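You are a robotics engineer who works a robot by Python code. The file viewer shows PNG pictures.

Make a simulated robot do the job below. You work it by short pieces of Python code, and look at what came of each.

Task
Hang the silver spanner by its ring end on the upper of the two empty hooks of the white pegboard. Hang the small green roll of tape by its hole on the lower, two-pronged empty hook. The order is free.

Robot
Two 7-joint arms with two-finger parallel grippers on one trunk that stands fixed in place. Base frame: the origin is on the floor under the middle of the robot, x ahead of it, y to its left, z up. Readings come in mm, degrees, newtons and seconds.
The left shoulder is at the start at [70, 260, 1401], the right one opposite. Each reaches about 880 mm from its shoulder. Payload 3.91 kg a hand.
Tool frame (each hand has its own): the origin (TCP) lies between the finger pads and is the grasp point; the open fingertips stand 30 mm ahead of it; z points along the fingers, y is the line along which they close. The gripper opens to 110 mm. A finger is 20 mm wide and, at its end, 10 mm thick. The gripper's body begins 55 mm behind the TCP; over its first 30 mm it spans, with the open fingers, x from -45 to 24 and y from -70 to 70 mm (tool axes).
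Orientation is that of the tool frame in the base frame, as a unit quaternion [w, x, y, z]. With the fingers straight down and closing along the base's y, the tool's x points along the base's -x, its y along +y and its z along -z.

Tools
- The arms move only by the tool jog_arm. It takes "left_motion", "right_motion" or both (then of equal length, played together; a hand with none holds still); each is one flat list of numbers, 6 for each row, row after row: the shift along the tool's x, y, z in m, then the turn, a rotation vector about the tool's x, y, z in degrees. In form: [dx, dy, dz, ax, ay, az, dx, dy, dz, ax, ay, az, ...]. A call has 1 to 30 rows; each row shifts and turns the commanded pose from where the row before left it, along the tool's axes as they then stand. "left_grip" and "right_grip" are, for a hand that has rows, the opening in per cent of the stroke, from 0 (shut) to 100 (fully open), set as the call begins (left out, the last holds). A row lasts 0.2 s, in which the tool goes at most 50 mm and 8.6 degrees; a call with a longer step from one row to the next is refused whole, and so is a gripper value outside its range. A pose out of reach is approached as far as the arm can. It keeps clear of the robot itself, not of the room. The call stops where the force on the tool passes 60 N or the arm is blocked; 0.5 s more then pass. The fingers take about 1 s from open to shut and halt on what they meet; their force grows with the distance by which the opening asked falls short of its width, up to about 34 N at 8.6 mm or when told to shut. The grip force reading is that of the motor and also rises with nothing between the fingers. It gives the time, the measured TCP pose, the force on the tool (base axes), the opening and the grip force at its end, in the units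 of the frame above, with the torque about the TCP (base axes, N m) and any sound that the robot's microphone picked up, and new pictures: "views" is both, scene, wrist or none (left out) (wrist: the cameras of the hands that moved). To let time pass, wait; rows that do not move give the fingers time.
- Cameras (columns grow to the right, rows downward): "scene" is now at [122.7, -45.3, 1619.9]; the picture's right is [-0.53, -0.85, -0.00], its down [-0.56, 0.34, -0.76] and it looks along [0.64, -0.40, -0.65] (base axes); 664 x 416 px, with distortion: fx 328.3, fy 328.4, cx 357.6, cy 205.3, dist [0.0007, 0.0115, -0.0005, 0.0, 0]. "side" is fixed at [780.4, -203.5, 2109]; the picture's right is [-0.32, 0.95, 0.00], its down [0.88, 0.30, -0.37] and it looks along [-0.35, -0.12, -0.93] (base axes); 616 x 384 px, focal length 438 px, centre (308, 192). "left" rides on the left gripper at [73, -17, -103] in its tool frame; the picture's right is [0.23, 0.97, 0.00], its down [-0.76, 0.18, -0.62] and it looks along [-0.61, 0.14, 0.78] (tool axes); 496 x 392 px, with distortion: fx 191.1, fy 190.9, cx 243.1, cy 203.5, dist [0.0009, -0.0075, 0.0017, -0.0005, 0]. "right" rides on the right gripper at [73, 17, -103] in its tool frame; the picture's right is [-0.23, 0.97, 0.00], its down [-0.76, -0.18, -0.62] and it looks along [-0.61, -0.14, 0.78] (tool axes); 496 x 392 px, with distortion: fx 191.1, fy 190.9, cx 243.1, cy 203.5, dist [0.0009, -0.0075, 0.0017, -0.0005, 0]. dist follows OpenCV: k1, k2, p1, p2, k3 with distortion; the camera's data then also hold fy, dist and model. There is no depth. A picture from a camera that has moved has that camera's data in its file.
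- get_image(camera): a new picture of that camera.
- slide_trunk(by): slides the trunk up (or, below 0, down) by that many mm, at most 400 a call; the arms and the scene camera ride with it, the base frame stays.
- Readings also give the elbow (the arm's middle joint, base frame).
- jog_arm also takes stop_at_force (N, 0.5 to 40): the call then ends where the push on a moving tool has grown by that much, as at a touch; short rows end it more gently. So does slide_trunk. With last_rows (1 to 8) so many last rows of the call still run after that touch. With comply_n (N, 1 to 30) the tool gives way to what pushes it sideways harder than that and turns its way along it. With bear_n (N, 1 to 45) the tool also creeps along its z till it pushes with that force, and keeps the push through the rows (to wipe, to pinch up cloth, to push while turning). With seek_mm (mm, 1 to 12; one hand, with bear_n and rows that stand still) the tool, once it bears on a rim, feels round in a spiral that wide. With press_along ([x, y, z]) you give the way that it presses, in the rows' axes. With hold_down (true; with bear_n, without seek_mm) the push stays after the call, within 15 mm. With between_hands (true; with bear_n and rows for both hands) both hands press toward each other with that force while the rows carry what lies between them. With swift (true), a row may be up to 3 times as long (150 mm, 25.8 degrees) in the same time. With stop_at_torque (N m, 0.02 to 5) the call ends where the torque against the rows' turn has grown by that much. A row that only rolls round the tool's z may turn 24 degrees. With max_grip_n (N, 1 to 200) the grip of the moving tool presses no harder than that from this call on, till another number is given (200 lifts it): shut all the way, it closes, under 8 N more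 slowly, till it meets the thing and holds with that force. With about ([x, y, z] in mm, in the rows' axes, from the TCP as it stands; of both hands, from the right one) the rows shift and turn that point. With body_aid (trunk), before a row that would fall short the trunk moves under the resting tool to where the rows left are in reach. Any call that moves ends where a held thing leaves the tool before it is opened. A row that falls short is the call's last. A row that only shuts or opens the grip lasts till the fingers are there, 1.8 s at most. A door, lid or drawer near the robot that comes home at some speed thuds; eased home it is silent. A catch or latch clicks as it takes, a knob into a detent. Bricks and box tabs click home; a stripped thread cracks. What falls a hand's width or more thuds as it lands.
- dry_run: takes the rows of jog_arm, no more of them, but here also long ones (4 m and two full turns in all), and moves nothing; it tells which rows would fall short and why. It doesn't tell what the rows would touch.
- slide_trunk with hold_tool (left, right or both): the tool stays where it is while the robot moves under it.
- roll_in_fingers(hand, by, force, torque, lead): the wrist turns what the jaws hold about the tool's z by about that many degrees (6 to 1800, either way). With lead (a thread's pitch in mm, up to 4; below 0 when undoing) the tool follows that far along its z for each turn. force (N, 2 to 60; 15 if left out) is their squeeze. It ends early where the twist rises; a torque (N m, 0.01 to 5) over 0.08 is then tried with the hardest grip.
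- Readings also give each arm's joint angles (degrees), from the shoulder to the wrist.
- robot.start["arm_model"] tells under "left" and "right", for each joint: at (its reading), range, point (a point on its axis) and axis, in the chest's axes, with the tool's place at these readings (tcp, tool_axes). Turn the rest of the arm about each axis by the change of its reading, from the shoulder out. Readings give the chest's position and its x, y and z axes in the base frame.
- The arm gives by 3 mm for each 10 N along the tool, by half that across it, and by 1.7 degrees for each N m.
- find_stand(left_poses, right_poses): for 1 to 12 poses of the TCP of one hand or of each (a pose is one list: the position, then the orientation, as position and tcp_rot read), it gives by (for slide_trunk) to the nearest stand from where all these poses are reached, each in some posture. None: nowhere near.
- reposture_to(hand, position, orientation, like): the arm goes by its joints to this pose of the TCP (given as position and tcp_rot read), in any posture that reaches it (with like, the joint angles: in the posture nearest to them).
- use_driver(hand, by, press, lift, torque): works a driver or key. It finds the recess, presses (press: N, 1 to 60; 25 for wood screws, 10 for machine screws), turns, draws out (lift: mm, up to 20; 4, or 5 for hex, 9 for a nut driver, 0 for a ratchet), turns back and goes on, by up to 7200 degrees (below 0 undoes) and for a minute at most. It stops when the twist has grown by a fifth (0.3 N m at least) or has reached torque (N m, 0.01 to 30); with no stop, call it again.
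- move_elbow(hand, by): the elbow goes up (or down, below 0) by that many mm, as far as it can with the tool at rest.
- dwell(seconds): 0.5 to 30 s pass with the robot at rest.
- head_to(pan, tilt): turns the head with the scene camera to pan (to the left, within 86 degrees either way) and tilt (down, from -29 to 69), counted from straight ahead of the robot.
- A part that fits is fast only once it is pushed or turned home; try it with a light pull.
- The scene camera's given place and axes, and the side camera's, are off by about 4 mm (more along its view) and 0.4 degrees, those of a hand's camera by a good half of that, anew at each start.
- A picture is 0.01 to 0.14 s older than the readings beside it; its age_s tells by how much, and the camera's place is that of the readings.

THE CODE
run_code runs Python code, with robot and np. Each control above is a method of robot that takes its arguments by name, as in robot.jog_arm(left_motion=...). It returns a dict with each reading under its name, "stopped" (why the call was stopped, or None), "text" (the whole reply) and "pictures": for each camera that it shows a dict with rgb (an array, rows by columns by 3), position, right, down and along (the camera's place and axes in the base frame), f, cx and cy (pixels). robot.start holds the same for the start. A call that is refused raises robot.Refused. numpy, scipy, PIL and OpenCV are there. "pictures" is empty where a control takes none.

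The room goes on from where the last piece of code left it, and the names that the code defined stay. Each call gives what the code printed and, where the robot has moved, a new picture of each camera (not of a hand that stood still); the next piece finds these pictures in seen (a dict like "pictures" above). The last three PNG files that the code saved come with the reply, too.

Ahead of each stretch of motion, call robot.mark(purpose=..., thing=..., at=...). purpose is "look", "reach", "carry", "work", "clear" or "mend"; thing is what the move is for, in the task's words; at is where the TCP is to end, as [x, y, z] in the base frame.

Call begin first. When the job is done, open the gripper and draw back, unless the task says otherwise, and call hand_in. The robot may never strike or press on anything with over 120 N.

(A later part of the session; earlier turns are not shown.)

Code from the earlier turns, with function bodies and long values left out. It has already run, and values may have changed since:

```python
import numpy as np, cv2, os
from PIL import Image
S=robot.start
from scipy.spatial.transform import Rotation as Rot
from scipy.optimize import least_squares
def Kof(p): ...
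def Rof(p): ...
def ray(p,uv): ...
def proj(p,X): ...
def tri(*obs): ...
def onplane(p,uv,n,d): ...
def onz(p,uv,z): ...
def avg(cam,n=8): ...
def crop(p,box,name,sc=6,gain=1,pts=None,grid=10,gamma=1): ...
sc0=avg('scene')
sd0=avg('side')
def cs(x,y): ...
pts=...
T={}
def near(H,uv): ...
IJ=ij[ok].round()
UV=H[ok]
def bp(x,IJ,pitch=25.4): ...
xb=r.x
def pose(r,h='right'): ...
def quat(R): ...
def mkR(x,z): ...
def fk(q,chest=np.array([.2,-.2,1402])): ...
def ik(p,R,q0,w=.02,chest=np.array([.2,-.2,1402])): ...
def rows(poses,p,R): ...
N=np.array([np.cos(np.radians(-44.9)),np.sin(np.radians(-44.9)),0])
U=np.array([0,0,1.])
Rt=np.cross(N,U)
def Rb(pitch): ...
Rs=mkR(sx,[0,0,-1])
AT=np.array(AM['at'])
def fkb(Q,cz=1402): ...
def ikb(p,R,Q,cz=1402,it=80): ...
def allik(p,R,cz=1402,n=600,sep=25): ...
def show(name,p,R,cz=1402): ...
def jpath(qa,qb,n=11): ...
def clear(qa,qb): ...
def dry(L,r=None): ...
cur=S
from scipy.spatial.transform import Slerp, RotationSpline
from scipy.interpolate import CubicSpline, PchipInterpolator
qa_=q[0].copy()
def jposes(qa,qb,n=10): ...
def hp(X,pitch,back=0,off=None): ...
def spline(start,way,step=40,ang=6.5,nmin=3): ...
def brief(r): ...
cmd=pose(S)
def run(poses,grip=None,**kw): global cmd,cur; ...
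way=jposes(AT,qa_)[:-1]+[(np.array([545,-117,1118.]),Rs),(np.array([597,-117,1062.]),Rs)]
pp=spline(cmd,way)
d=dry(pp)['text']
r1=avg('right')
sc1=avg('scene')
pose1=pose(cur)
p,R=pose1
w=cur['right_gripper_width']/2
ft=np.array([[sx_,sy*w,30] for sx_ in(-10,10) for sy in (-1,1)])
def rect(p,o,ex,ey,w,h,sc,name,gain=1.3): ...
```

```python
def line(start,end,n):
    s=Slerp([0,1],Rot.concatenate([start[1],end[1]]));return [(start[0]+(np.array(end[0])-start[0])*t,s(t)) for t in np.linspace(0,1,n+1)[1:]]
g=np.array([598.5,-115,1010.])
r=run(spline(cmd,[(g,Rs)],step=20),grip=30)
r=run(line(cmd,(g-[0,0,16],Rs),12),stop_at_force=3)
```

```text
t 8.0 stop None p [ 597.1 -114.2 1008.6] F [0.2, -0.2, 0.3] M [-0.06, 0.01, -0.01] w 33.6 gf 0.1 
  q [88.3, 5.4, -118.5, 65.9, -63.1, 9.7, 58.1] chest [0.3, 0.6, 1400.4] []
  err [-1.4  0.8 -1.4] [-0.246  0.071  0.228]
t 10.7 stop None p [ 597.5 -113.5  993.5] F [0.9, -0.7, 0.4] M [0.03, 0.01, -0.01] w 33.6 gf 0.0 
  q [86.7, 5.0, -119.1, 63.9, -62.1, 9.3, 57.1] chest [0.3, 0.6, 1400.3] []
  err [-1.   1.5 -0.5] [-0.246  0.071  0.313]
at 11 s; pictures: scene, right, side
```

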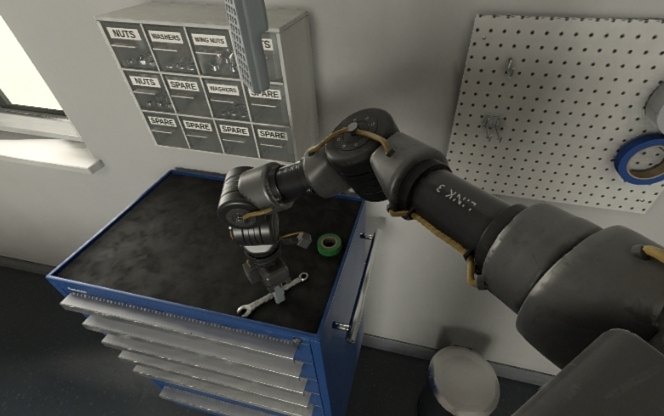

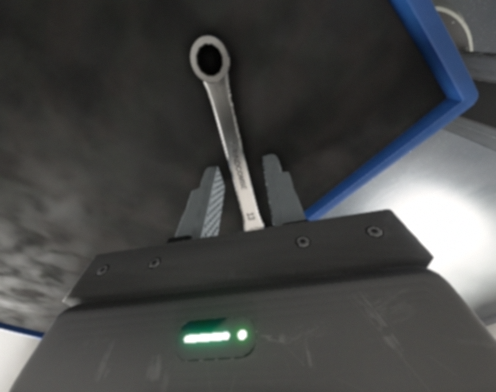

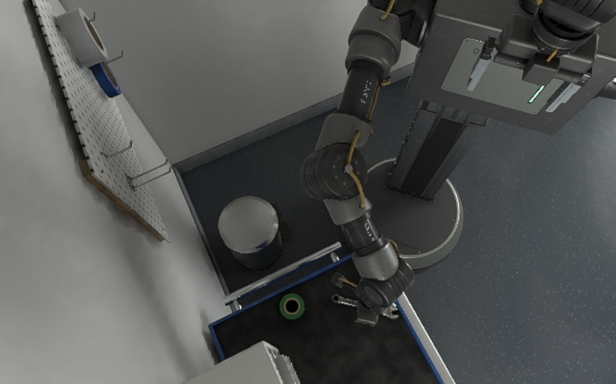

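```python
r2=avg('right');sc2=avg('scene');pose2=pose(cur)
crop(r2,(170,25,310,235),'a.png',6,1.3)
crop(sc2,(225,252,325,332),'c.png',10,1.6)
for i,pp_ in enumerate([r1,r2]): rect(pp_,np.array([597,-117,966.]),Rs.apply([1,0,0]),Rs.apply([0,1,0]),200,50,6,'t%d.png'%i)
Image.fromarray(np.vstack([np.array(Image.open('t%d.png'%i)) for i in range(2)])).save('b.png');os.remove('t0.png');os.remove('t1.png')
```

```text
at 11 s; pictures: a.png, c.png, b.png
```

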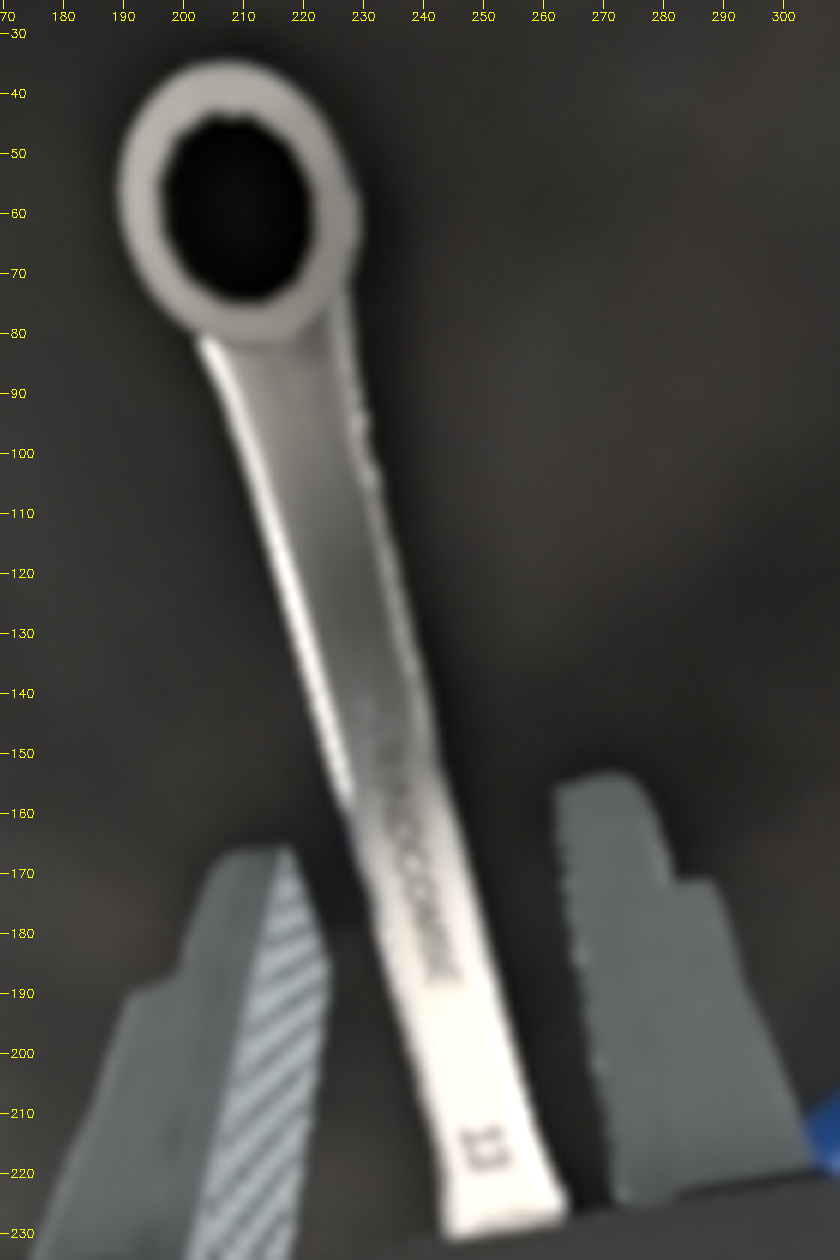

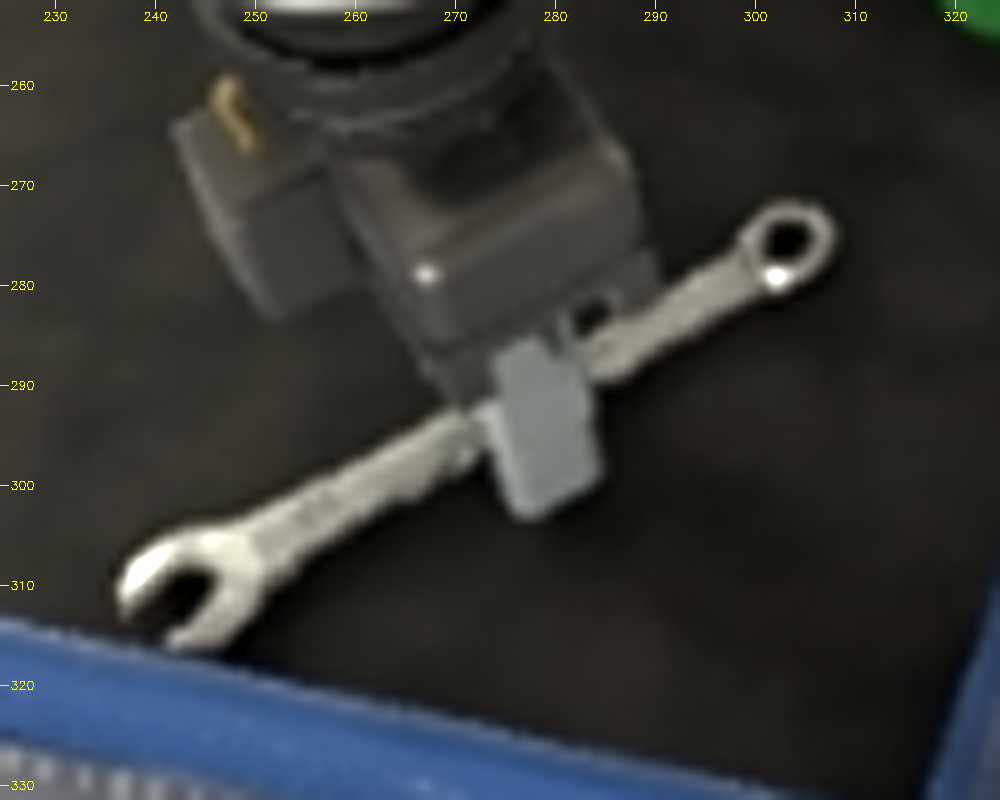

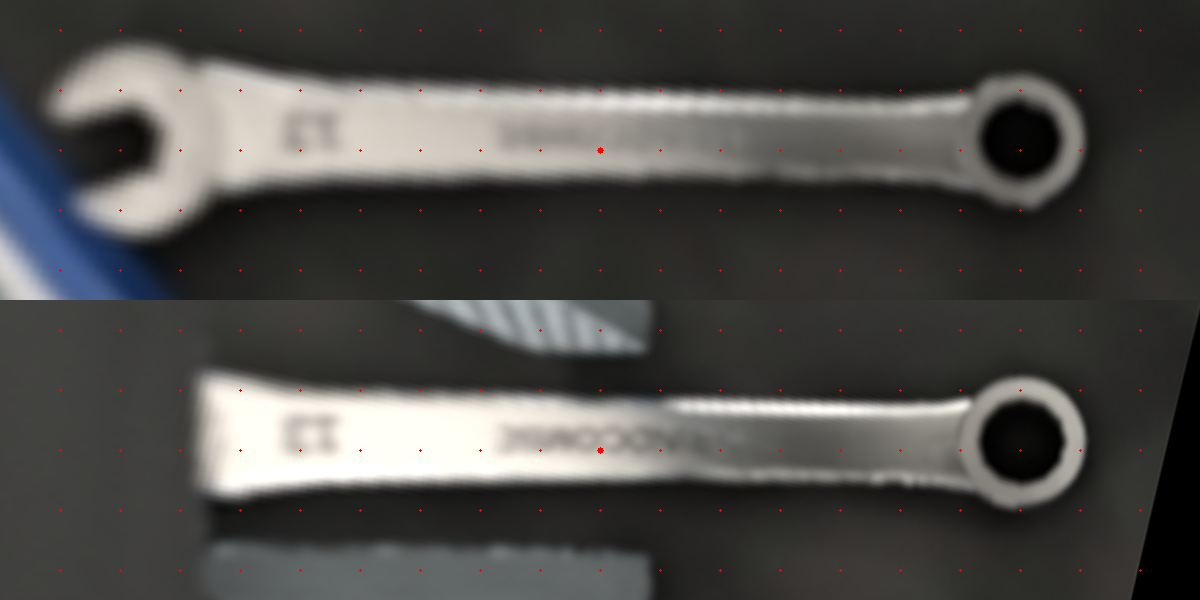

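```python
r=run(line(cmd,(cmd[0]+[.7,0,-7],Rs),10),stop_at_force=2.5)
```

```text
t 13.1 stop stopped in row 9 (right hand): the force on the tool changed by as much as was asked; the commanded pose now lies on the row's line, as far along as the tool got p [ 597.7 -113.1  989.8] F [-0.2, -0.3, 0.4] M [0.01, -0.01, 0.01] w 33.5 gf 0.1 
  q [86.2, 4.5, -119.2, 62.9, -61.9, 9.4, 56.7] chest [0.3, 0.6, 1400.3] []
  err [-1.5  1.9  2.8] [-0.246  0.071  0.228]
at 13 s; pictures: scene, right, side
```

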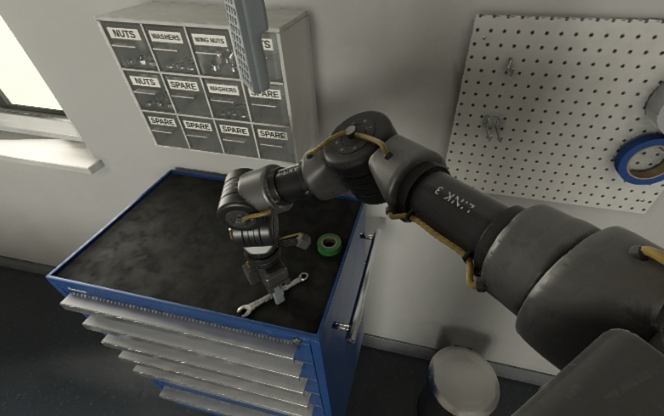

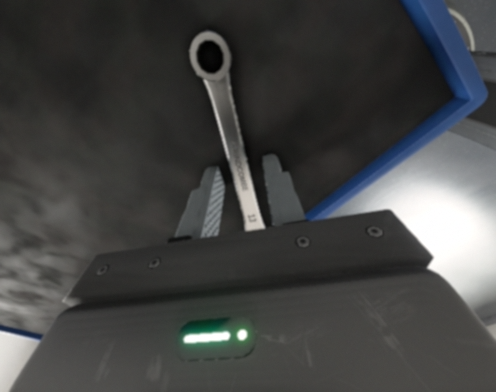

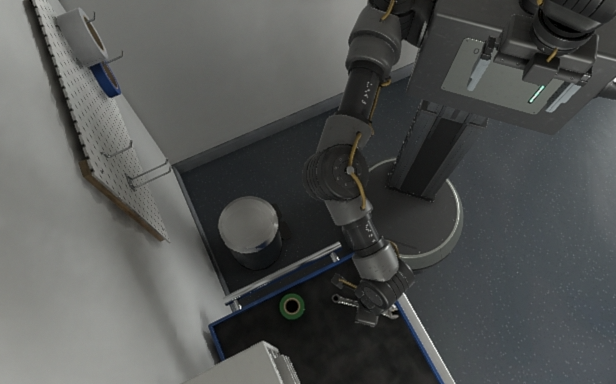

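```python
cmd=(np.array([599.0,-115,989.8]),Rs)
r=run([cmd],grip=0)
r3=avg('right');pose3=pose(cur)
if 9<cur['right_gripper_width']<18:
    robot.mark(purpose='carry',thing='silver spanner',at=[517,-635,1315])
    r=run(spline(cmd,[(cmd[0]+[0,0,60],Rs)],step=22))
    r4=avg('right');pose4=pose(cur)
    crop(r3,(170,15,310,235),'a.png',4,1.3);crop(r4,(170,15,310,235),'b.png',4,1.3)
```

```text
t 13.8 stop None p [ 597.9 -113.1  989.8] F [0.3, 0.0, 1.4] M [-0.03, 0.0, 0.0] w 12.8 gf 33.8 
  q [86.2, 4.5, -119.2, 62.8, -61.8, 9.5, 56.6] chest [0.3, 0.6, 1400.3] []
  err [-1.1  1.9  0. ] [-0.246  0.071  0.228]
t 15.2 stop None p [ 598.  -112.8 1050.6] F [0.1, 0.1, -0.4] M [-0.01, 0.02, 0.01] w 12.7 gf 34.3 
  q [92.1, 6.8, -115.5, 69.2, -67.1, 10.7, 59.1] chest [0.4, 0.5, 1400.3] []
  err [-1.   2.2  0.8] [-0.246  0.071  0.228]
at 15 s; pictures: scene, right, side, a.png, b.png
```

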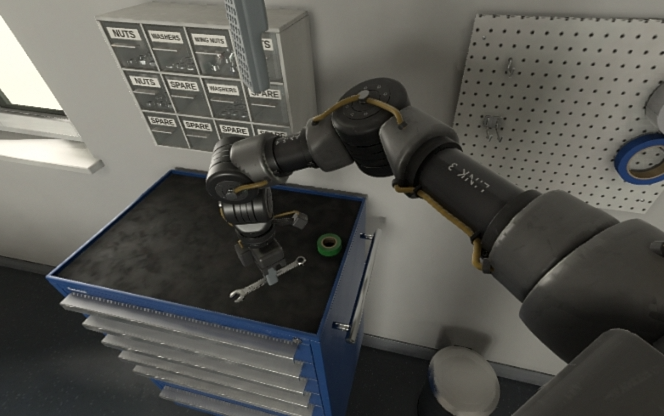

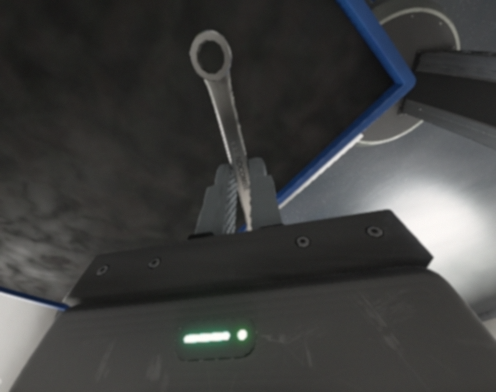

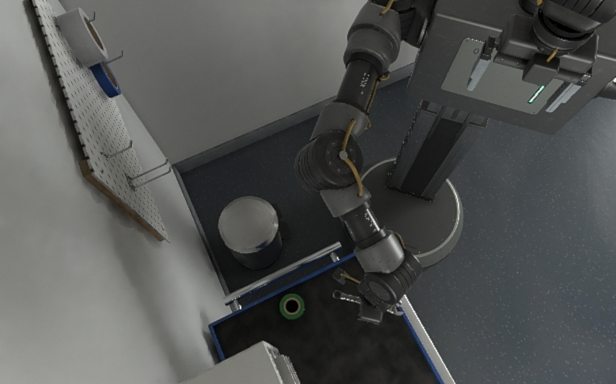

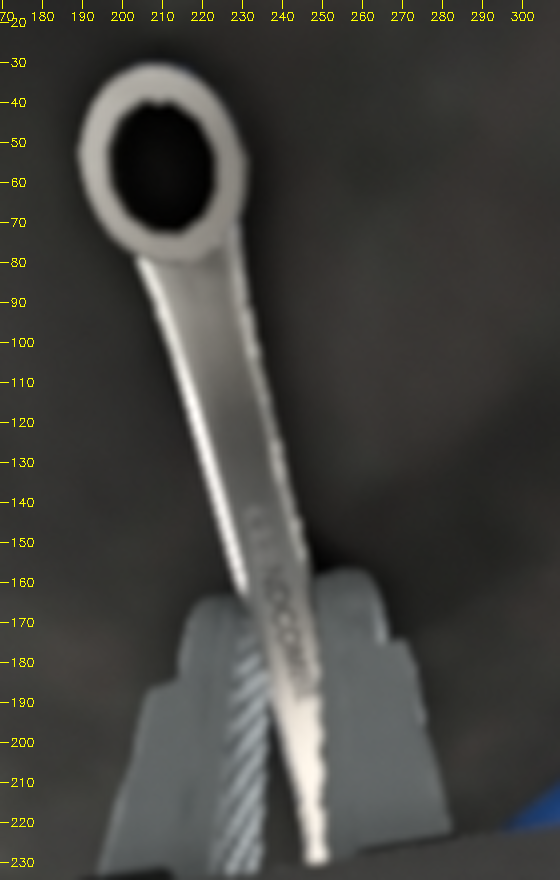

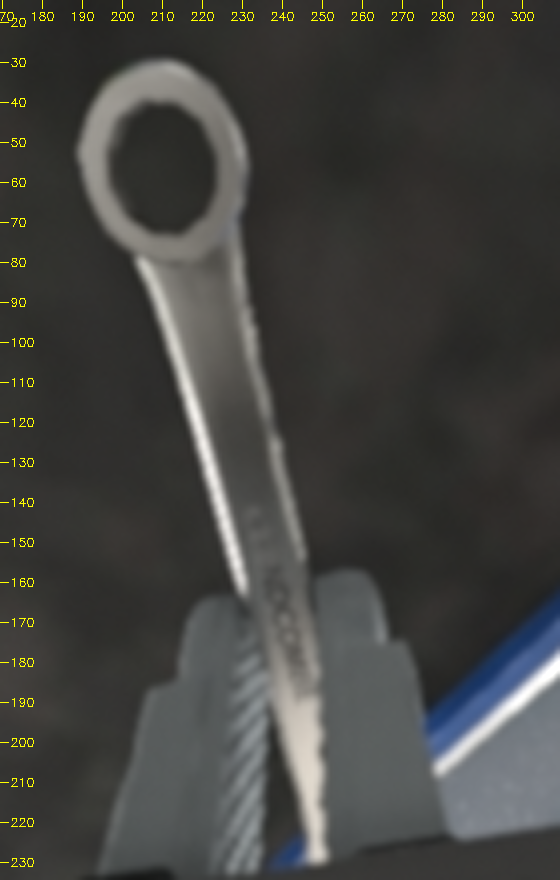

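```python
from scipy.ndimage import map_coordinates, gaussian_filter1d
def circ(p,o,ex,ey,r0,r1_,sign,angs=None,chan=None):
    g=p['f32'].mean(2) if chan is None else chan(p['f32']);o=np.array(o,float)
    if angs is None: angs=np.arange(0,360,5)
    for it in range(3):
        E=[]
        for a in np.radians(angs):
            rr=np.arange(r0,r1_,.05);uv=proj(p,o+rr[:,None]*(np.cos(a)*ex+np.sin(a)*ey))
            v=map_coordinates(g,[uv[:,1],uv[:,0]],order=3,mode='nearest');k=np.argmax(sign*gaussian_filter1d(v,4,order=1,mode='nearest'));E.append(rr[k]*np.array([np.cos(a),np.sin(a)]))
        E=np.array(E);f=least_squares(lambda x:np.linalg.norm(E-x[:2],axis=1)-x[2],[0,0,(r0+r1_)/2],loss='soft_l1',f_scale=.15)
        o=o+f.x[0]*ex+f.x[1]*ey
    return o,round(2*f.x[2],2),round(np.std(f.fun),2)
ex,ey=Rs.apply([1,0,0]),Rs.apply([0,1,0])
for z in [964,968,972]:
    for nm,pp_ in [('r1',r1),('r2',r2),('r3',r3)]:
        print(z,nm,circ(pp_,[604,-187,z],ex,ey,8.5,13,-1,np.arange(-125,126,10)),circ(pp_,[604,-187,z],ex,ey,4,9,1,np.arange(0,360,10)))
p,R=pose4
o=circ(r4,p+R.apply([74,0,22]),R.apply([1,0,0]),R.apply([0,1,0]),8.5,13,-1,np.arange(-125,126,10));print(o,R.inv().apply(o[0]-p))
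o=circ(r4,p+R.apply([74,0,22]),R.apply([1,0,0]),R.apply([0,1,0]),4,9,1,np.arange(0,360,10));print(o,R.inv().apply(o[0]-p))
sc4=avg('scene');sd4=avg('side')
crop(sc4,(220,235,320,315),'a.png',10,1.6);crop(sd4,(320,260,420,330),'b.png',10,1.6)
```

```text
964 r1 (array([ 604.844, -186.308,  964.   ]), np.float64(21.96), np.float64(0.18)) (array([ 604.964, -186.637,  964.   ]), np.float64(13.55), np.float64(0.1))
964 r2 (array([ 604.61 , -186.661,  964.   ]), np.float64(21.88), np.float64(0.16)) (array([ 604.745, -186.903,  964.   ]), np.float64(14.32), np.float64(0.08))
964 r3 (array([ 603.698, -186.578,  964.   ]), np.float64(21.67), np.float64(0.13)) (array([ 603.801, -186.806,  964.   ]), np.float64(14.24), np.float64(0.08))
968 r1 (array([ 604.417, -186.365,  968.   ]), np.float64(21.52), np.float64(0.17)) (array([ 604.533, -186.693,  968.   ]), np.float64(13.28), np.float64(0.09))
968 r2 (array([ 604.028, -186.676,  968.   ]), np.float64(21.22), np.float64(0.16)) (array([ 604.174, -186.901,  968.   ]), np.float64(13.9), np.float64(0.07))
968 r3 (array([ 603.155, -186.577,  968.   ]), np.float64(20.99), np.float64(0.14)) (array([ 603.246, -186.782,  968.   ]), np.float64(13.8), np.float64(0.07))
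972 r1 (array([ 603.997, -186.423,  972.   ]), np.float64(21.09), np.float64(0.17)) (array([ 604.112, -186.749,  972.   ]), np.float64(13.01), np.float64(0.09))
972 r2 (array([ 603.479, -186.675,  972.   ]), np.float64(20.57), np.float64(0.15)) (array([ 603.6  , -186.903,  972.   ]), np.float64(13.47), np.float64(0.07))
972 r3 (array([ 602.603, -186.55 ,  972.   ]), np.float64(20.32), np.float64(0.13)) (array([ 602.696, -186.763,  972.   ]), np.float64(13.35), np.float64(0.08))
(array([ 603.097, -186.757, 1028.912]), np.float64(21.47), np.float64(0.12)) [74.026  1.47  22.   ]
(array([ 603.492, -186.794, 1028.911]), np.float64(14.17), np.float64(0.09)) [74.098  1.08  22.   ]
at 15 s; pictures: a.png, b.png
```

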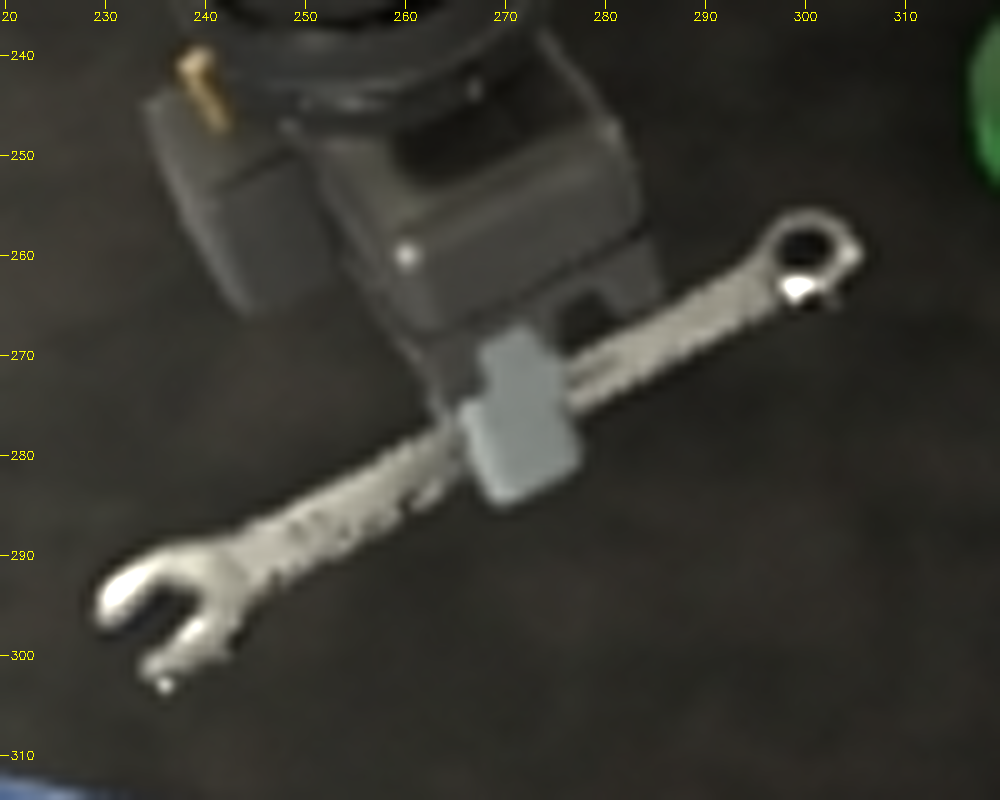

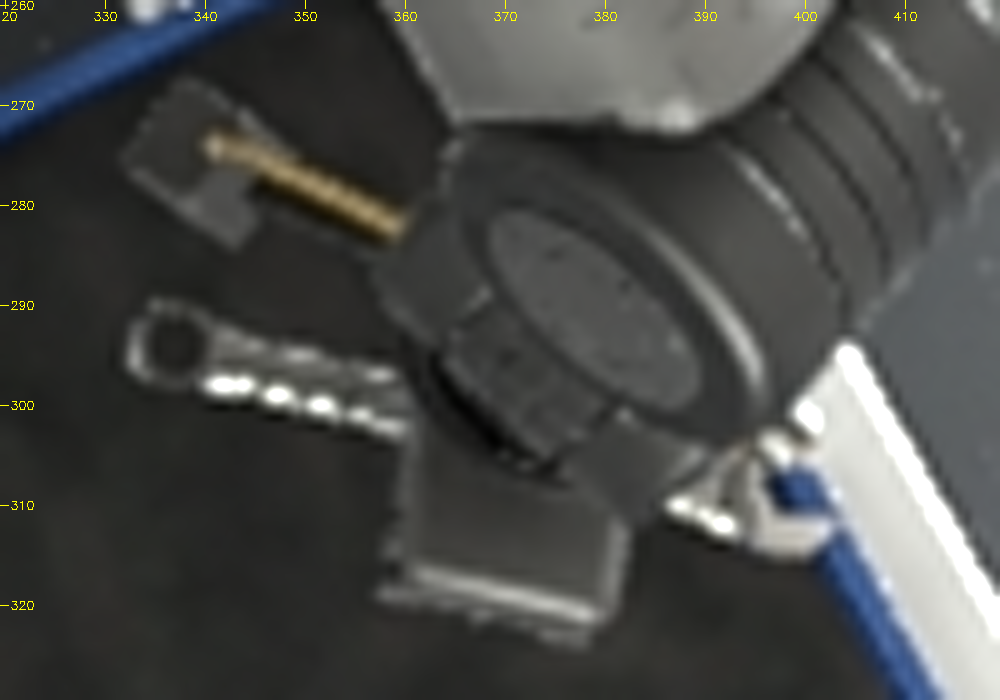

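```python
ringt=np.array([74.1,1.2,26.])
def adj(p,x):
    q=dict(p);Rm=Rot.from_rotvec(np.radians(x[3:6])).as_matrix()@Rof(p)
    q['position']=p['position']+Rof(p).T@x[:3];q['right'],q['down'],q['along']=Rm;return q
names=['tape top','h1 tip','h1 bend','h2a tip','h2a bend','h2b tip','h2b bend','h2a root','h2b root','board TL','board BL']
known=[(np.array([604.3,-186.7,967.5]),sc0,(303.3,275.5),(335.4,297.7)),(np.array([603.3,-186.8,1028.9]),sc4,(300,259.2),(336.8,293.8)),(onz(r1,(252.7,196),966),sc0,(245,308.5),(391.2,311.8))]
def bp2(y,IJ): return bp(np.r_[y[:3],0,0,y[3]],IJ)
def fb(x):
    a,b=adj(sc0,x[:6]),adj(sd0,x[6:12]);res=[x[:12]/np.tile([4,4,7,.4,.4,.4],2)]
    res.append((proj(a,bp2(x[12:16],IJ))-UV).ravel()/.3)
    X=bp2(x[12:16],np.array([[3,3]]))[0];res.append((proj(b,X)-(101,152.5))/.6)
    for i,k in enumerate(names):
        X=x[16+3*i:19+3*i];res+=[(proj(a,X)-pts[k][0])/.5,(proj(b,X)-pts[k][1])/.5]
    for X,s,u,v in known: res+=[(proj(adj(s,x[:6]),X)-u)/.5,(proj(b,X)-v)/.5]
    return np.concatenate(res)
f=least_squares(fb,np.r_[np.zeros(12),xb[:3],xb[5],np.concatenate([T[k] for k in names])],loss='soft_l1')
xs,xd,yb=f.x[:6],f.x[6:12],f.x[12:16];print(xs,xd,yb,np.degrees(yb[3]),f.fun[-12:])
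T2={k:f.x[16+3*i:19+3*i] for i,k in enumerate(names)}
B=np.array([N,Rt,U])
for k in T2: print(k,T2[k],B@T2[k])
print(B@bp2(yb,np.array([[3,3]]))[0],B@bp2(yb,np.array([[3,8]]))[0])
pre=hp(T2['h1 tip'],50,40)
hang=[pre,hp(T2['h1 tip'],50),hp(T2['h1 bend'],35),hp(T2['h1 bend']+25*N,0)]
qn=np.array(cur['right_joint angles'])
qh=ikb(*pre,np.array([[-5,132,8,122,-65,-10,0.]]))[0][0];print(qh,pre[0])
cands={}
for nm,qs in [('qn',qn),('qa',qa_),('mid',(qn+qa_)/2)]:
  for lift in [60,80,100]:
    mid=[(p+[0,0,lift*np.sin(np.pi*min(1,(i+2)/11))],R) for i,(p,R) in enumerate(jposes(qs,qh))][1:-1]
    pp=spline(cmd,mid+[pre],step=42);cands[nm,lift]=pp
    print(nm,lift,len(pp),dry(pp+hang[1:])['text'][:150])
```

```text
[-0.914  4.214  8.411  0.414  0.095 -0.154] [ 0.843  2.448 -3.398  0.009  0.013  0.082] [ 612.376 -625.307 1467.964   -0.785] -44.94945482153227 [-0.784  0.397  0.648  0.499 -0.074  0.167  0.994  0.08   2.012 -0.675 -1.034 -0.257]
tape top [ 660.246 -287.06   976.523] [ 670.306 -262.713  976.523]
h1 tip [ 517.731 -638.686 1392.771] [ 817.56    86.955 1392.771]
h1 bend [ 523.69  -644.109 1374.478] [ 825.609   86.59  1374.478]
h2a tip [ 501.737 -607.821 1267.032] [ 784.444   76.382 1267.032]
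h2a bend [ 506.714 -610.931 1251.148] [ 790.165   75.072 1251.148]
h2b tip [ 486.509 -621.542 1267.71 ] [ 783.343   96.85  1267.71 ]
h2b bend [ 491.746 -627.182 1250.824] [ 791.034   97.148 1250.824]
h2a root [ 562.413 -667.744 1244.455] [ 869.721   75.999 1244.455]
h2b root [ 547.303 -684.144 1243.935] [ 870.594   98.281 1243.935]
board TL [ 621.938 -622.392 1467.075] [ 879.873    1.857 1467.075]
board BL [ 617.605 -621.641 1049.645] [ 876.273    4.383 1049.645]
[ 875.091   86.87  1391.764] [ 875.091   86.87  1264.764]
[ -4.004 132.251   8.121 120.561 -65.784  -3.415  -1.826] [ 448.32  -567.822 1395.699]
qn 60 27 every row is in reach
qn 80 27 right hand would fall short: row 17 (row 17: joint 5 at its end (1 is at the shoulder); short by 33.0 mm and 6.0 degrees; another posture of the arm r
qn 100 27 right hand would fall short: row 16, 17, 18, 19, 20, 21, 22, 23, 24, 25, 26, 27, 28, 29, 30 (row 16: joint 5 at its end (1 is at the shoulder); short 
Traceback (most recent call last):
  File "code20", line 31, in <module>
    print(nm,lift,len(pp),dry(pp+hang[1:])['text'][:150])
                          ~~~^^^^^^^^^^^^^
  File "code10", line 2, in dry
    p,R=pose(r or cur);return robot.dry_run(right_motion=rows(L,p,R))
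                              ~~~~~~~~~~~~~^^^^^^^^^^^^^^^^^^^^^^^^^^
Refused: motion must be a list of 6 to 180 entries
at 15 s; pictures: scene, side
```

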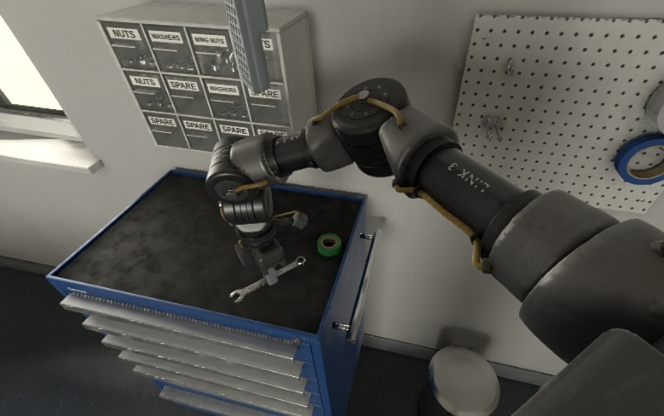

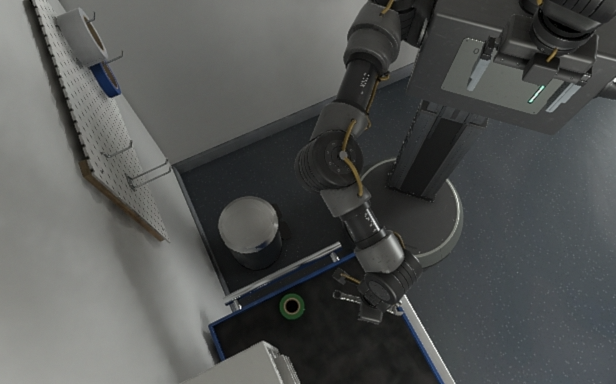

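```python
def box(xr,yr,zr,n=3): return np.array([[x,y,z] for x in np.linspace(*xr,n) for y in np.linspace(*yr,n+2) for z in np.linspace(*zr,n)])
hand=np.r_[box((-45,24),(-70,70),(-85,-55)),box((-65,40),(-50,50),(-140,-85)),box((55,100),(-5,40),(-135,-90),2),box((-10,10),(-25,25),(-55,30))]
span=np.array([[x,y,26] for x in np.linspace(-90,86,9) for y in(-12,12)])
W=lambda n,r,u: B.T@np.array([n,r,u],float)
OB=np.r_[np.linspace(T2['h1 tip'],T2['h1 bend'],3),np.linspace(T2['h1 bend'],W(875,87,1374),4),
 *[np.r_[np.linspace(T2[k+' tip'],T2[k+' bend'],3),np.linspace(T2[k+' bend'],T2[k+' root'],5)] for k in('h2a','h2b')],
 [W(n,r,u) for n in(785,830) for r in (345,400) for u in range(1150,1420,40)]]
def boxd(X,l,h):
    Y=X@B.T;return np.linalg.norm(np.maximum(0,np.maximum(np.array(l)-Y,Y-np.array(h))),axis=-1).min()
def clr(p,R,M):
    X=p+R.apply(M)
    return [np.linalg.norm(X[:,None]-OB,axis=2).min(),boxd(X,(400,-900,0),(880,-130,980)),boxd(X,(725,-800,1160),(900,-347,1465)),875-(X@N).max()]
def rep(pp,M):
    for p,R in pp: print(p.round(),R.apply([0,0,1]).round(2),np.round(clr(p,R,M)))
M=np.r_[hand,span]
rep(cands['qn',60][::2],M)
for back in [40,60,80]:
  for lift in [40,60]:
    J=jposes(qn,qh)
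    mid=[(p+[0,0,lift*np.sin(np.pi*min(1,(i+2)/11))]-N*back*np.exp(-((i-6.8)/1.9)**2),R) for i,(p,R) in enumerate(J)][1:-1]
    pp=spline(cmd,mid+[pre],step=42);cands[back,lift]=pp
    print(back,lift,len(pp),np.min([clr(p,R,M) for p,R in pp[:-4]],0).round(),dry((pp+hang[1:])[:30])['text'][:150])
```

```text
[ 593. -120. 1049.] [-0.01  0.03 -1.  ] [394.  38. 153. 287.]
[ 564. -147. 1045.] [-0.09  0.21 -0.97] [350.  20. 141. 269.]
[ 535. -202. 1043.] [-0.12  0.39 -0.91] [290.   4. 156. 241.]
[ 513. -283. 1047.] [-0.03  0.48 -0.88] [220.  13. 172. 202.]
[ 492. -362. 1060.] [ 0.07  0.47 -0.88] [159.  52. 218. 171.]
[ 468. -438. 1081.] [ 0.16  0.41 -0.9 ] [ 92. 111. 280. 147.]
[ 444. -509. 1113.] [ 0.23  0.3  -0.92] [ 48. 170. 326. 126.]
[ 419. -574. 1162.] [ 0.29  0.15 -0.94] [ 29. 237. 381. 107.]
[ 403. -620. 1221.] [ 0.33 -0.02 -0.94] [ 48. 302. 427.  77.]
[ 400. -638. 1277.] [ 0.36 -0.16 -0.92] [ 56. 346. 443.  61.]
[ 406. -636. 1324.] [ 0.38 -0.28 -0.88] [ 59. 376. 432.  54.]
[ 420. -617. 1361.] [ 0.41 -0.37 -0.84] [ 65. 390. 411.  56.]
[ 438. -586. 1385.] [ 0.44 -0.43 -0.79] [ 31. 394. 384.  67.]
[ 448. -568. 1396.] [ 0.46 -0.45 -0.77] [ 43. 395. 364.  74.]
40 40 27 [ 55.   0. 141.  78.] every row is in reach
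40 60 27 [ 50.   2. 141.  78.] every row is in reach
60 40 27 [ 66.   0. 141.  90.] every row is in reach
60 60 27 [ 61.   2. 141.  90.] every row is in reach
80 40 27 [ 76.   0. 141. 101.] every row is in reach
80 60 27 [ 68.   2. 141. 101.] every row is in reach
at 15 s; pictures: scene, side
```

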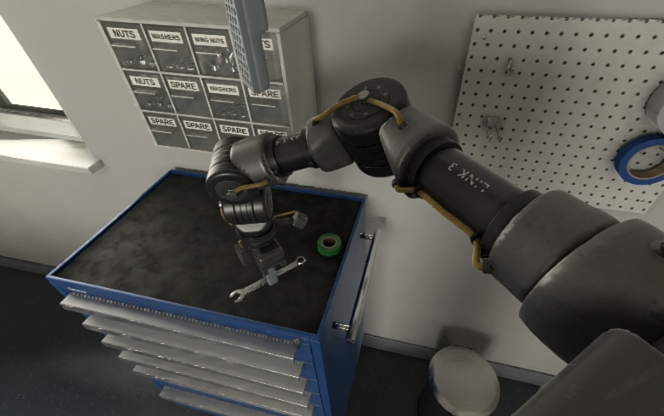

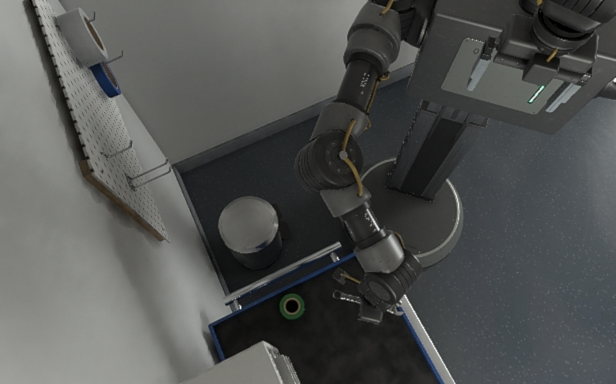

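```python
pre=hp(T2['h1 tip'],52,40)
for key,lifts,backs in [('a',[50,80,100,100,85,65,45,25,10,0],[0,0,10,25,45,70,80,65,30,0]),('b',[50,80,100,100,80,50,25,10,0,0],[0,0,0,10,35,65,80,65,30,0])]:
    J=jposes(qn,qh)
    mid=[(p+U*lifts[i]-N*backs[i],R) for i,(p,R) in enumerate(J)][1:-1]
    pp=spline(cmd,mid+[pre],step=42);cands[key]=pp
    print(key,len(pp),np.min([clr(p,R,M) for p,R in pp[:-4]],0).round(),dry((pp+hang[1:])[:30])['text'][:150])
rep(cands['a'][::2],M)
```

```text
a 26 [ 75.  39. 139.  80.] every row is in reach
b 26 [ 76.  39. 142.  80.] every row is in reach
[ 593. -120. 1052.] [-0.01  0.03 -1.  ] [394.  42. 152. 286.]
[ 566. -148. 1064.] [-0.09  0.21 -0.97] [345.  39. 139. 267.]
[ 534. -201. 1080.] [-0.12  0.39 -0.91] [277.  41. 148. 242.]
[ 502. -278. 1093.] [-0.02  0.48 -0.88] [201.  52. 180. 214.]
[ 469. -352. 1100.] [ 0.08  0.46 -0.88] [147.  94. 234. 196.]
[ 429. -424. 1113.] [ 0.18  0.38 -0.91] [108. 146. 305. 188.]
[ 385. -487. 1141.] [ 0.26  0.25 -0.93] [105. 204. 369. 188.]
[ 354. -542. 1190.] [ 0.31  0.07 -0.95] [ 97. 269. 423. 172.]
[ 347. -579. 1242.] [ 0.35 -0.08 -0.93] [110. 321. 448. 143.]
[ 361. -599. 1291.] [ 0.37 -0.22 -0.9 ] [ 91. 355. 445. 113.]
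[ 387. -605. 1335.] [ 0.4  -0.32 -0.86] [ 82. 378. 428.  88.]
[ 417. -592. 1370.] [ 0.41 -0.39 -0.82] [ 48. 391. 401.  75.]
[ 443. -572. 1394.] [ 0.43 -0.43 -0.79] [ 37. 398. 371.  73.]
at 15 s; pictures: scene, side
```

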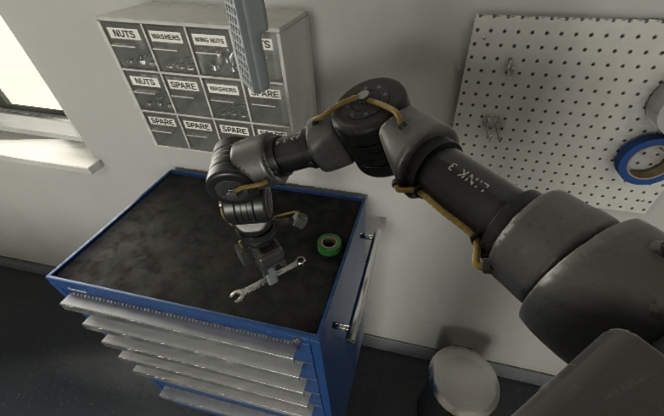

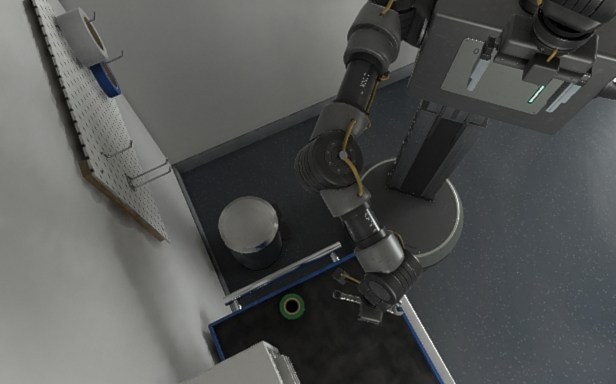

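```python
r=run(cands['a'])
r5=avg('right');sc5=avg('scene');sd5=avg('side');pose5=pose(cur)
HK=np.array([T2[k] for k in names[1:9]])
crop(r5,(150,10,330,240),'a.png',5,1.3,pts=proj(r5,HK))
crop(sd5,(90,90,240,200),'b.png',8,1.5,pts=proj(adj(sd5,xd),pose5[0]+pose5[1].apply(ringt)))
```

```text
t 21.1 stop None p [ 447.6 -567.2 1400. ] F [0.3, 0.6, -0.2] M [0.0, 0.01, -0.02] w 12.7 gf 34.2 
  q [-3.7, 132.4, 8.9, 118.8, -66.6, 0.2, -3.2] chest [0.3, 0.1, 1400.9] []
  err [-0.835  0.737  0.841] [ 0.204  0.026 -0.054]
at 21 s; pictures: scene, right, side, a.png, b.png
```

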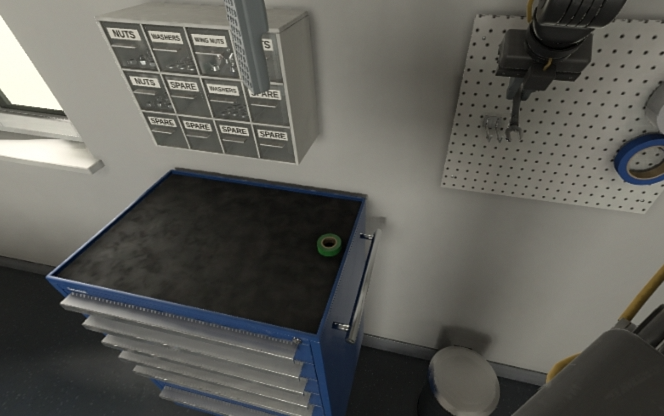

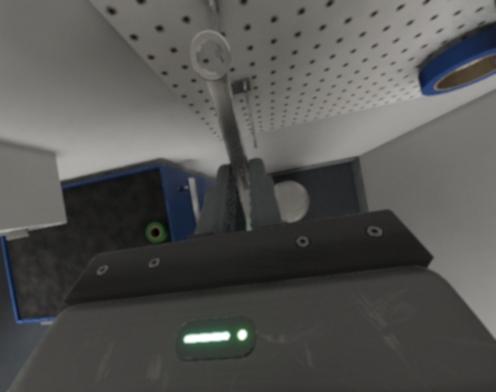

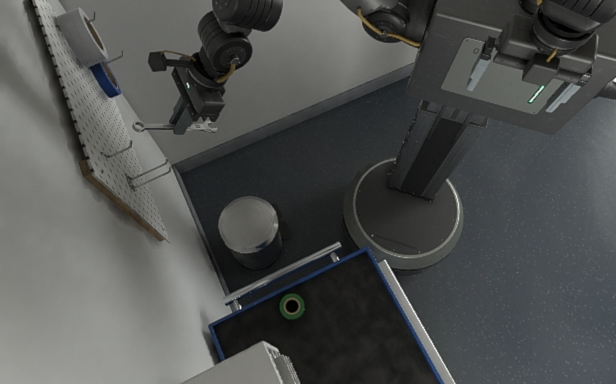

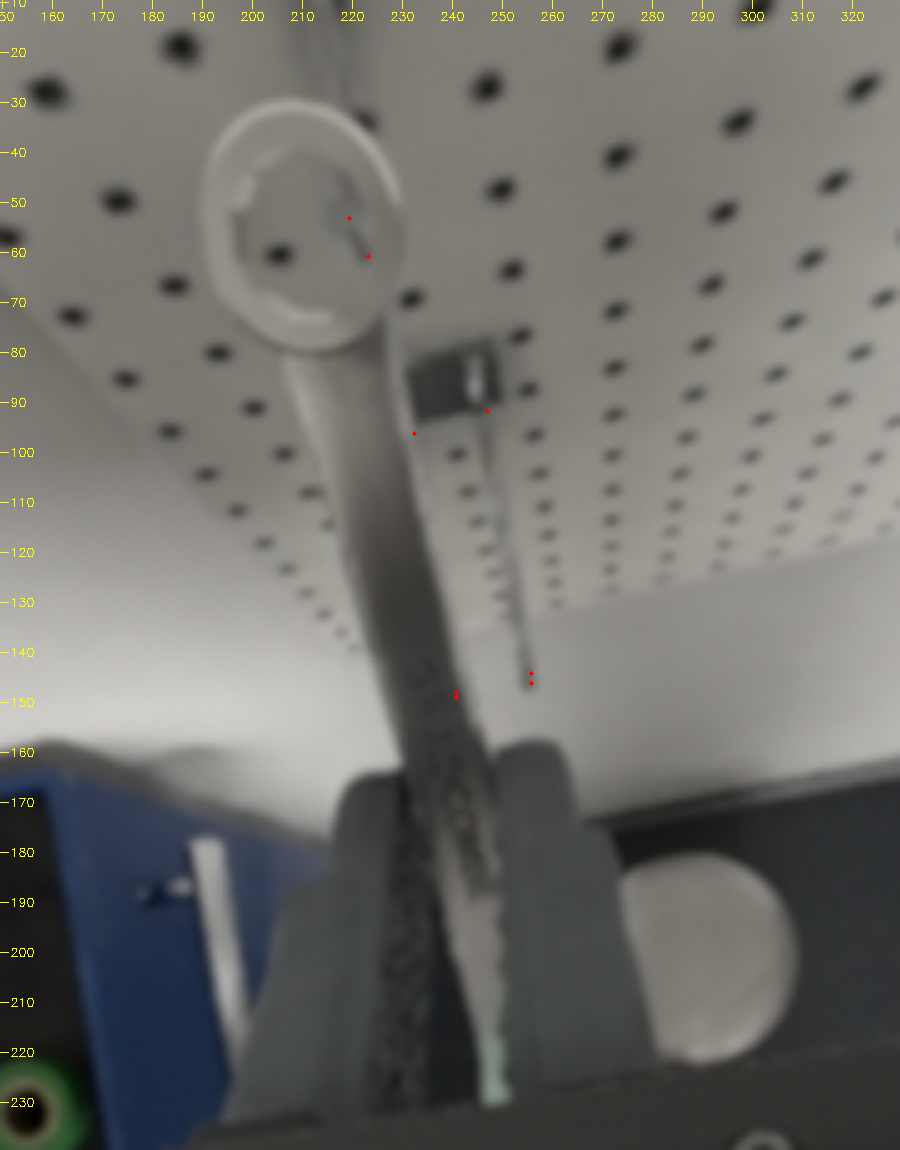

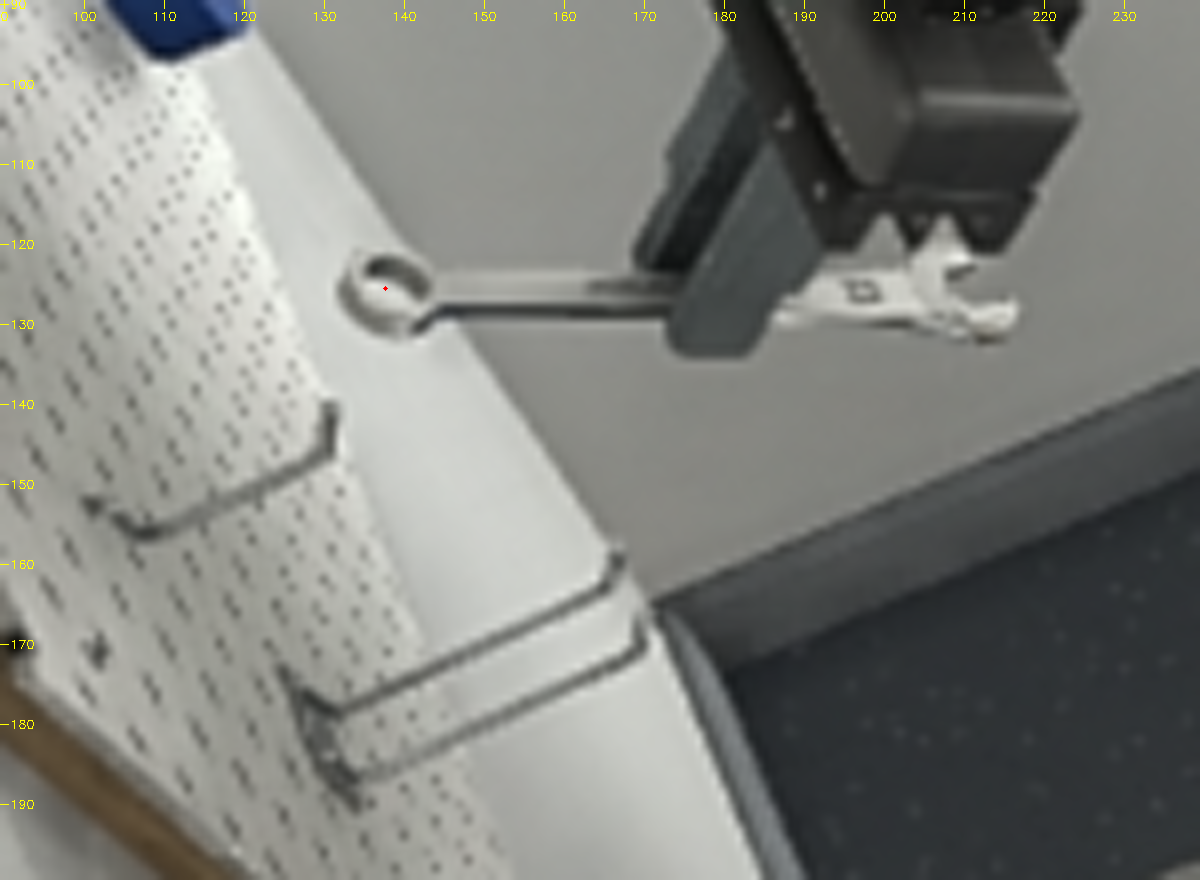

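```python
G0=bp2(yb,np.array([[3,3]]))[0]   # hole of the upper hook in model
def holes(p,pred,mask=None,rad=5):
    g=p['f32'].mean(2);out=[]
    for i in range(0,14):
        for j in range(1,15):
            X=bp2(yb,np.array([[i,j]]))[0]
            if (X-pred['position'])@pred['along']<20: continue
            uv=proj(pred,X)
            if not(6<uv[0]<g.shape[1]-7 and 6<uv[1]<g.shape[0]-7): continue
            s=np.arange(-10,10.1,.5);A_,B_=np.meshgrid(s,s)
            Pn=X+A_[...,None]*Rt+B_[...,None]*U;q=proj(pred,Pn.reshape(-1,3))
            v=map_coordinates(g,[q[:,1],q[:,0]],order=1,mode='nearest').reshape(A_.shape)
            edge=np.r_[v[0],v[-1],v[:,0],v[:,-1]];bg=np.median(edge)
            if np.abs(edge-bg).max()>.16*bg or v.min()>.72*bg: continue
            w=np.clip(bg-v-.3*(bg-v.min()),0,None)
            out.append((X,proj(pred,X+Rt*(w*A_).sum()/w.sum()+U*(w*B_).sum()/w.sum())))
    return np.array([o[0] for o in out]),np.array([o[1] for o in out])
def pnp(p,x0=np.zeros(6)):
    x=x0
    for it in range(2):
        X,uv=holes(p,adj(p,x))
        f=least_squares(lambda x:np.r_[(proj(adj(p,x),X)-uv).ravel()/.15,x/[5,5,5,1,1,1]],x,loss='soft_l1');x=f.x
    print('pnp',len(X),x,'rms',np.std(f.fun[:-6])*.15);return adj(p,x),x
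r5a,x5=pnp(r5)
def tomodel(p,pa,X): return pa['position']+(np.array(X)-p['position'])@Rof(p).T@Rof(pa)
def toreal(p,pa,X): return tomodel(pa,p,X)
print('hook tip real-model',B@(toreal(r5,r5a,T2['h1 tip'])-T2['h1 tip']))
def stretch(p,box_,name,sc,pts=None):
    q=dict(p);x0,y0,x1,y1=box_;a=p['f32'][y0:y1,x0:x1];l,h=np.percentile(a,[4,99.5]);q['f32']=(p['f32']-l)/(h-l)*255;crop(q,box_,name,sc,pts=pts)
r5=avg('right',24);r5a=adj(r5,x5)
stretch(r5,(180,0,260,100),'a.png',11)
stretch(r5,(225,70,275,160),'b.png',11)
sd5=avg('side',24);sd5a=adj(sd5,xd)
rect(sd5a,W(840,87,1380),-N,-U,100,60,12,'c.png',1.6)
p,R=pose5
print('ring model',B@tomodel(r5,r5a,p+R.apply(ringt)),proj(sd5a,tomodel(r5,r5a,p+R.apply(ringt))))
o=circ(r5,p+R.apply([74,1,22]),R.apply([1,0,0]),R.apply([0,1,0]),8.5,13,-1,np.arange(-125,60,10));print(o,R.inv().apply(o[0]-p))
```

```text
pnp 72 [ 2.301  1.199 -0.916  0.043  0.018  0.329] rms 0.08528199855604056
hook tip real-model [ 1.668 -1.482 -0.651]
ring model [ 790.212   88.787 1425.548] [138.232 124.274]
(array([ 498.19 , -618.197, 1427.937]), np.float64(21.06), np.float64(0.51)) [73.868  0.284 22.   ]
at 21 s; pictures: a.png, b.png, c.png
```

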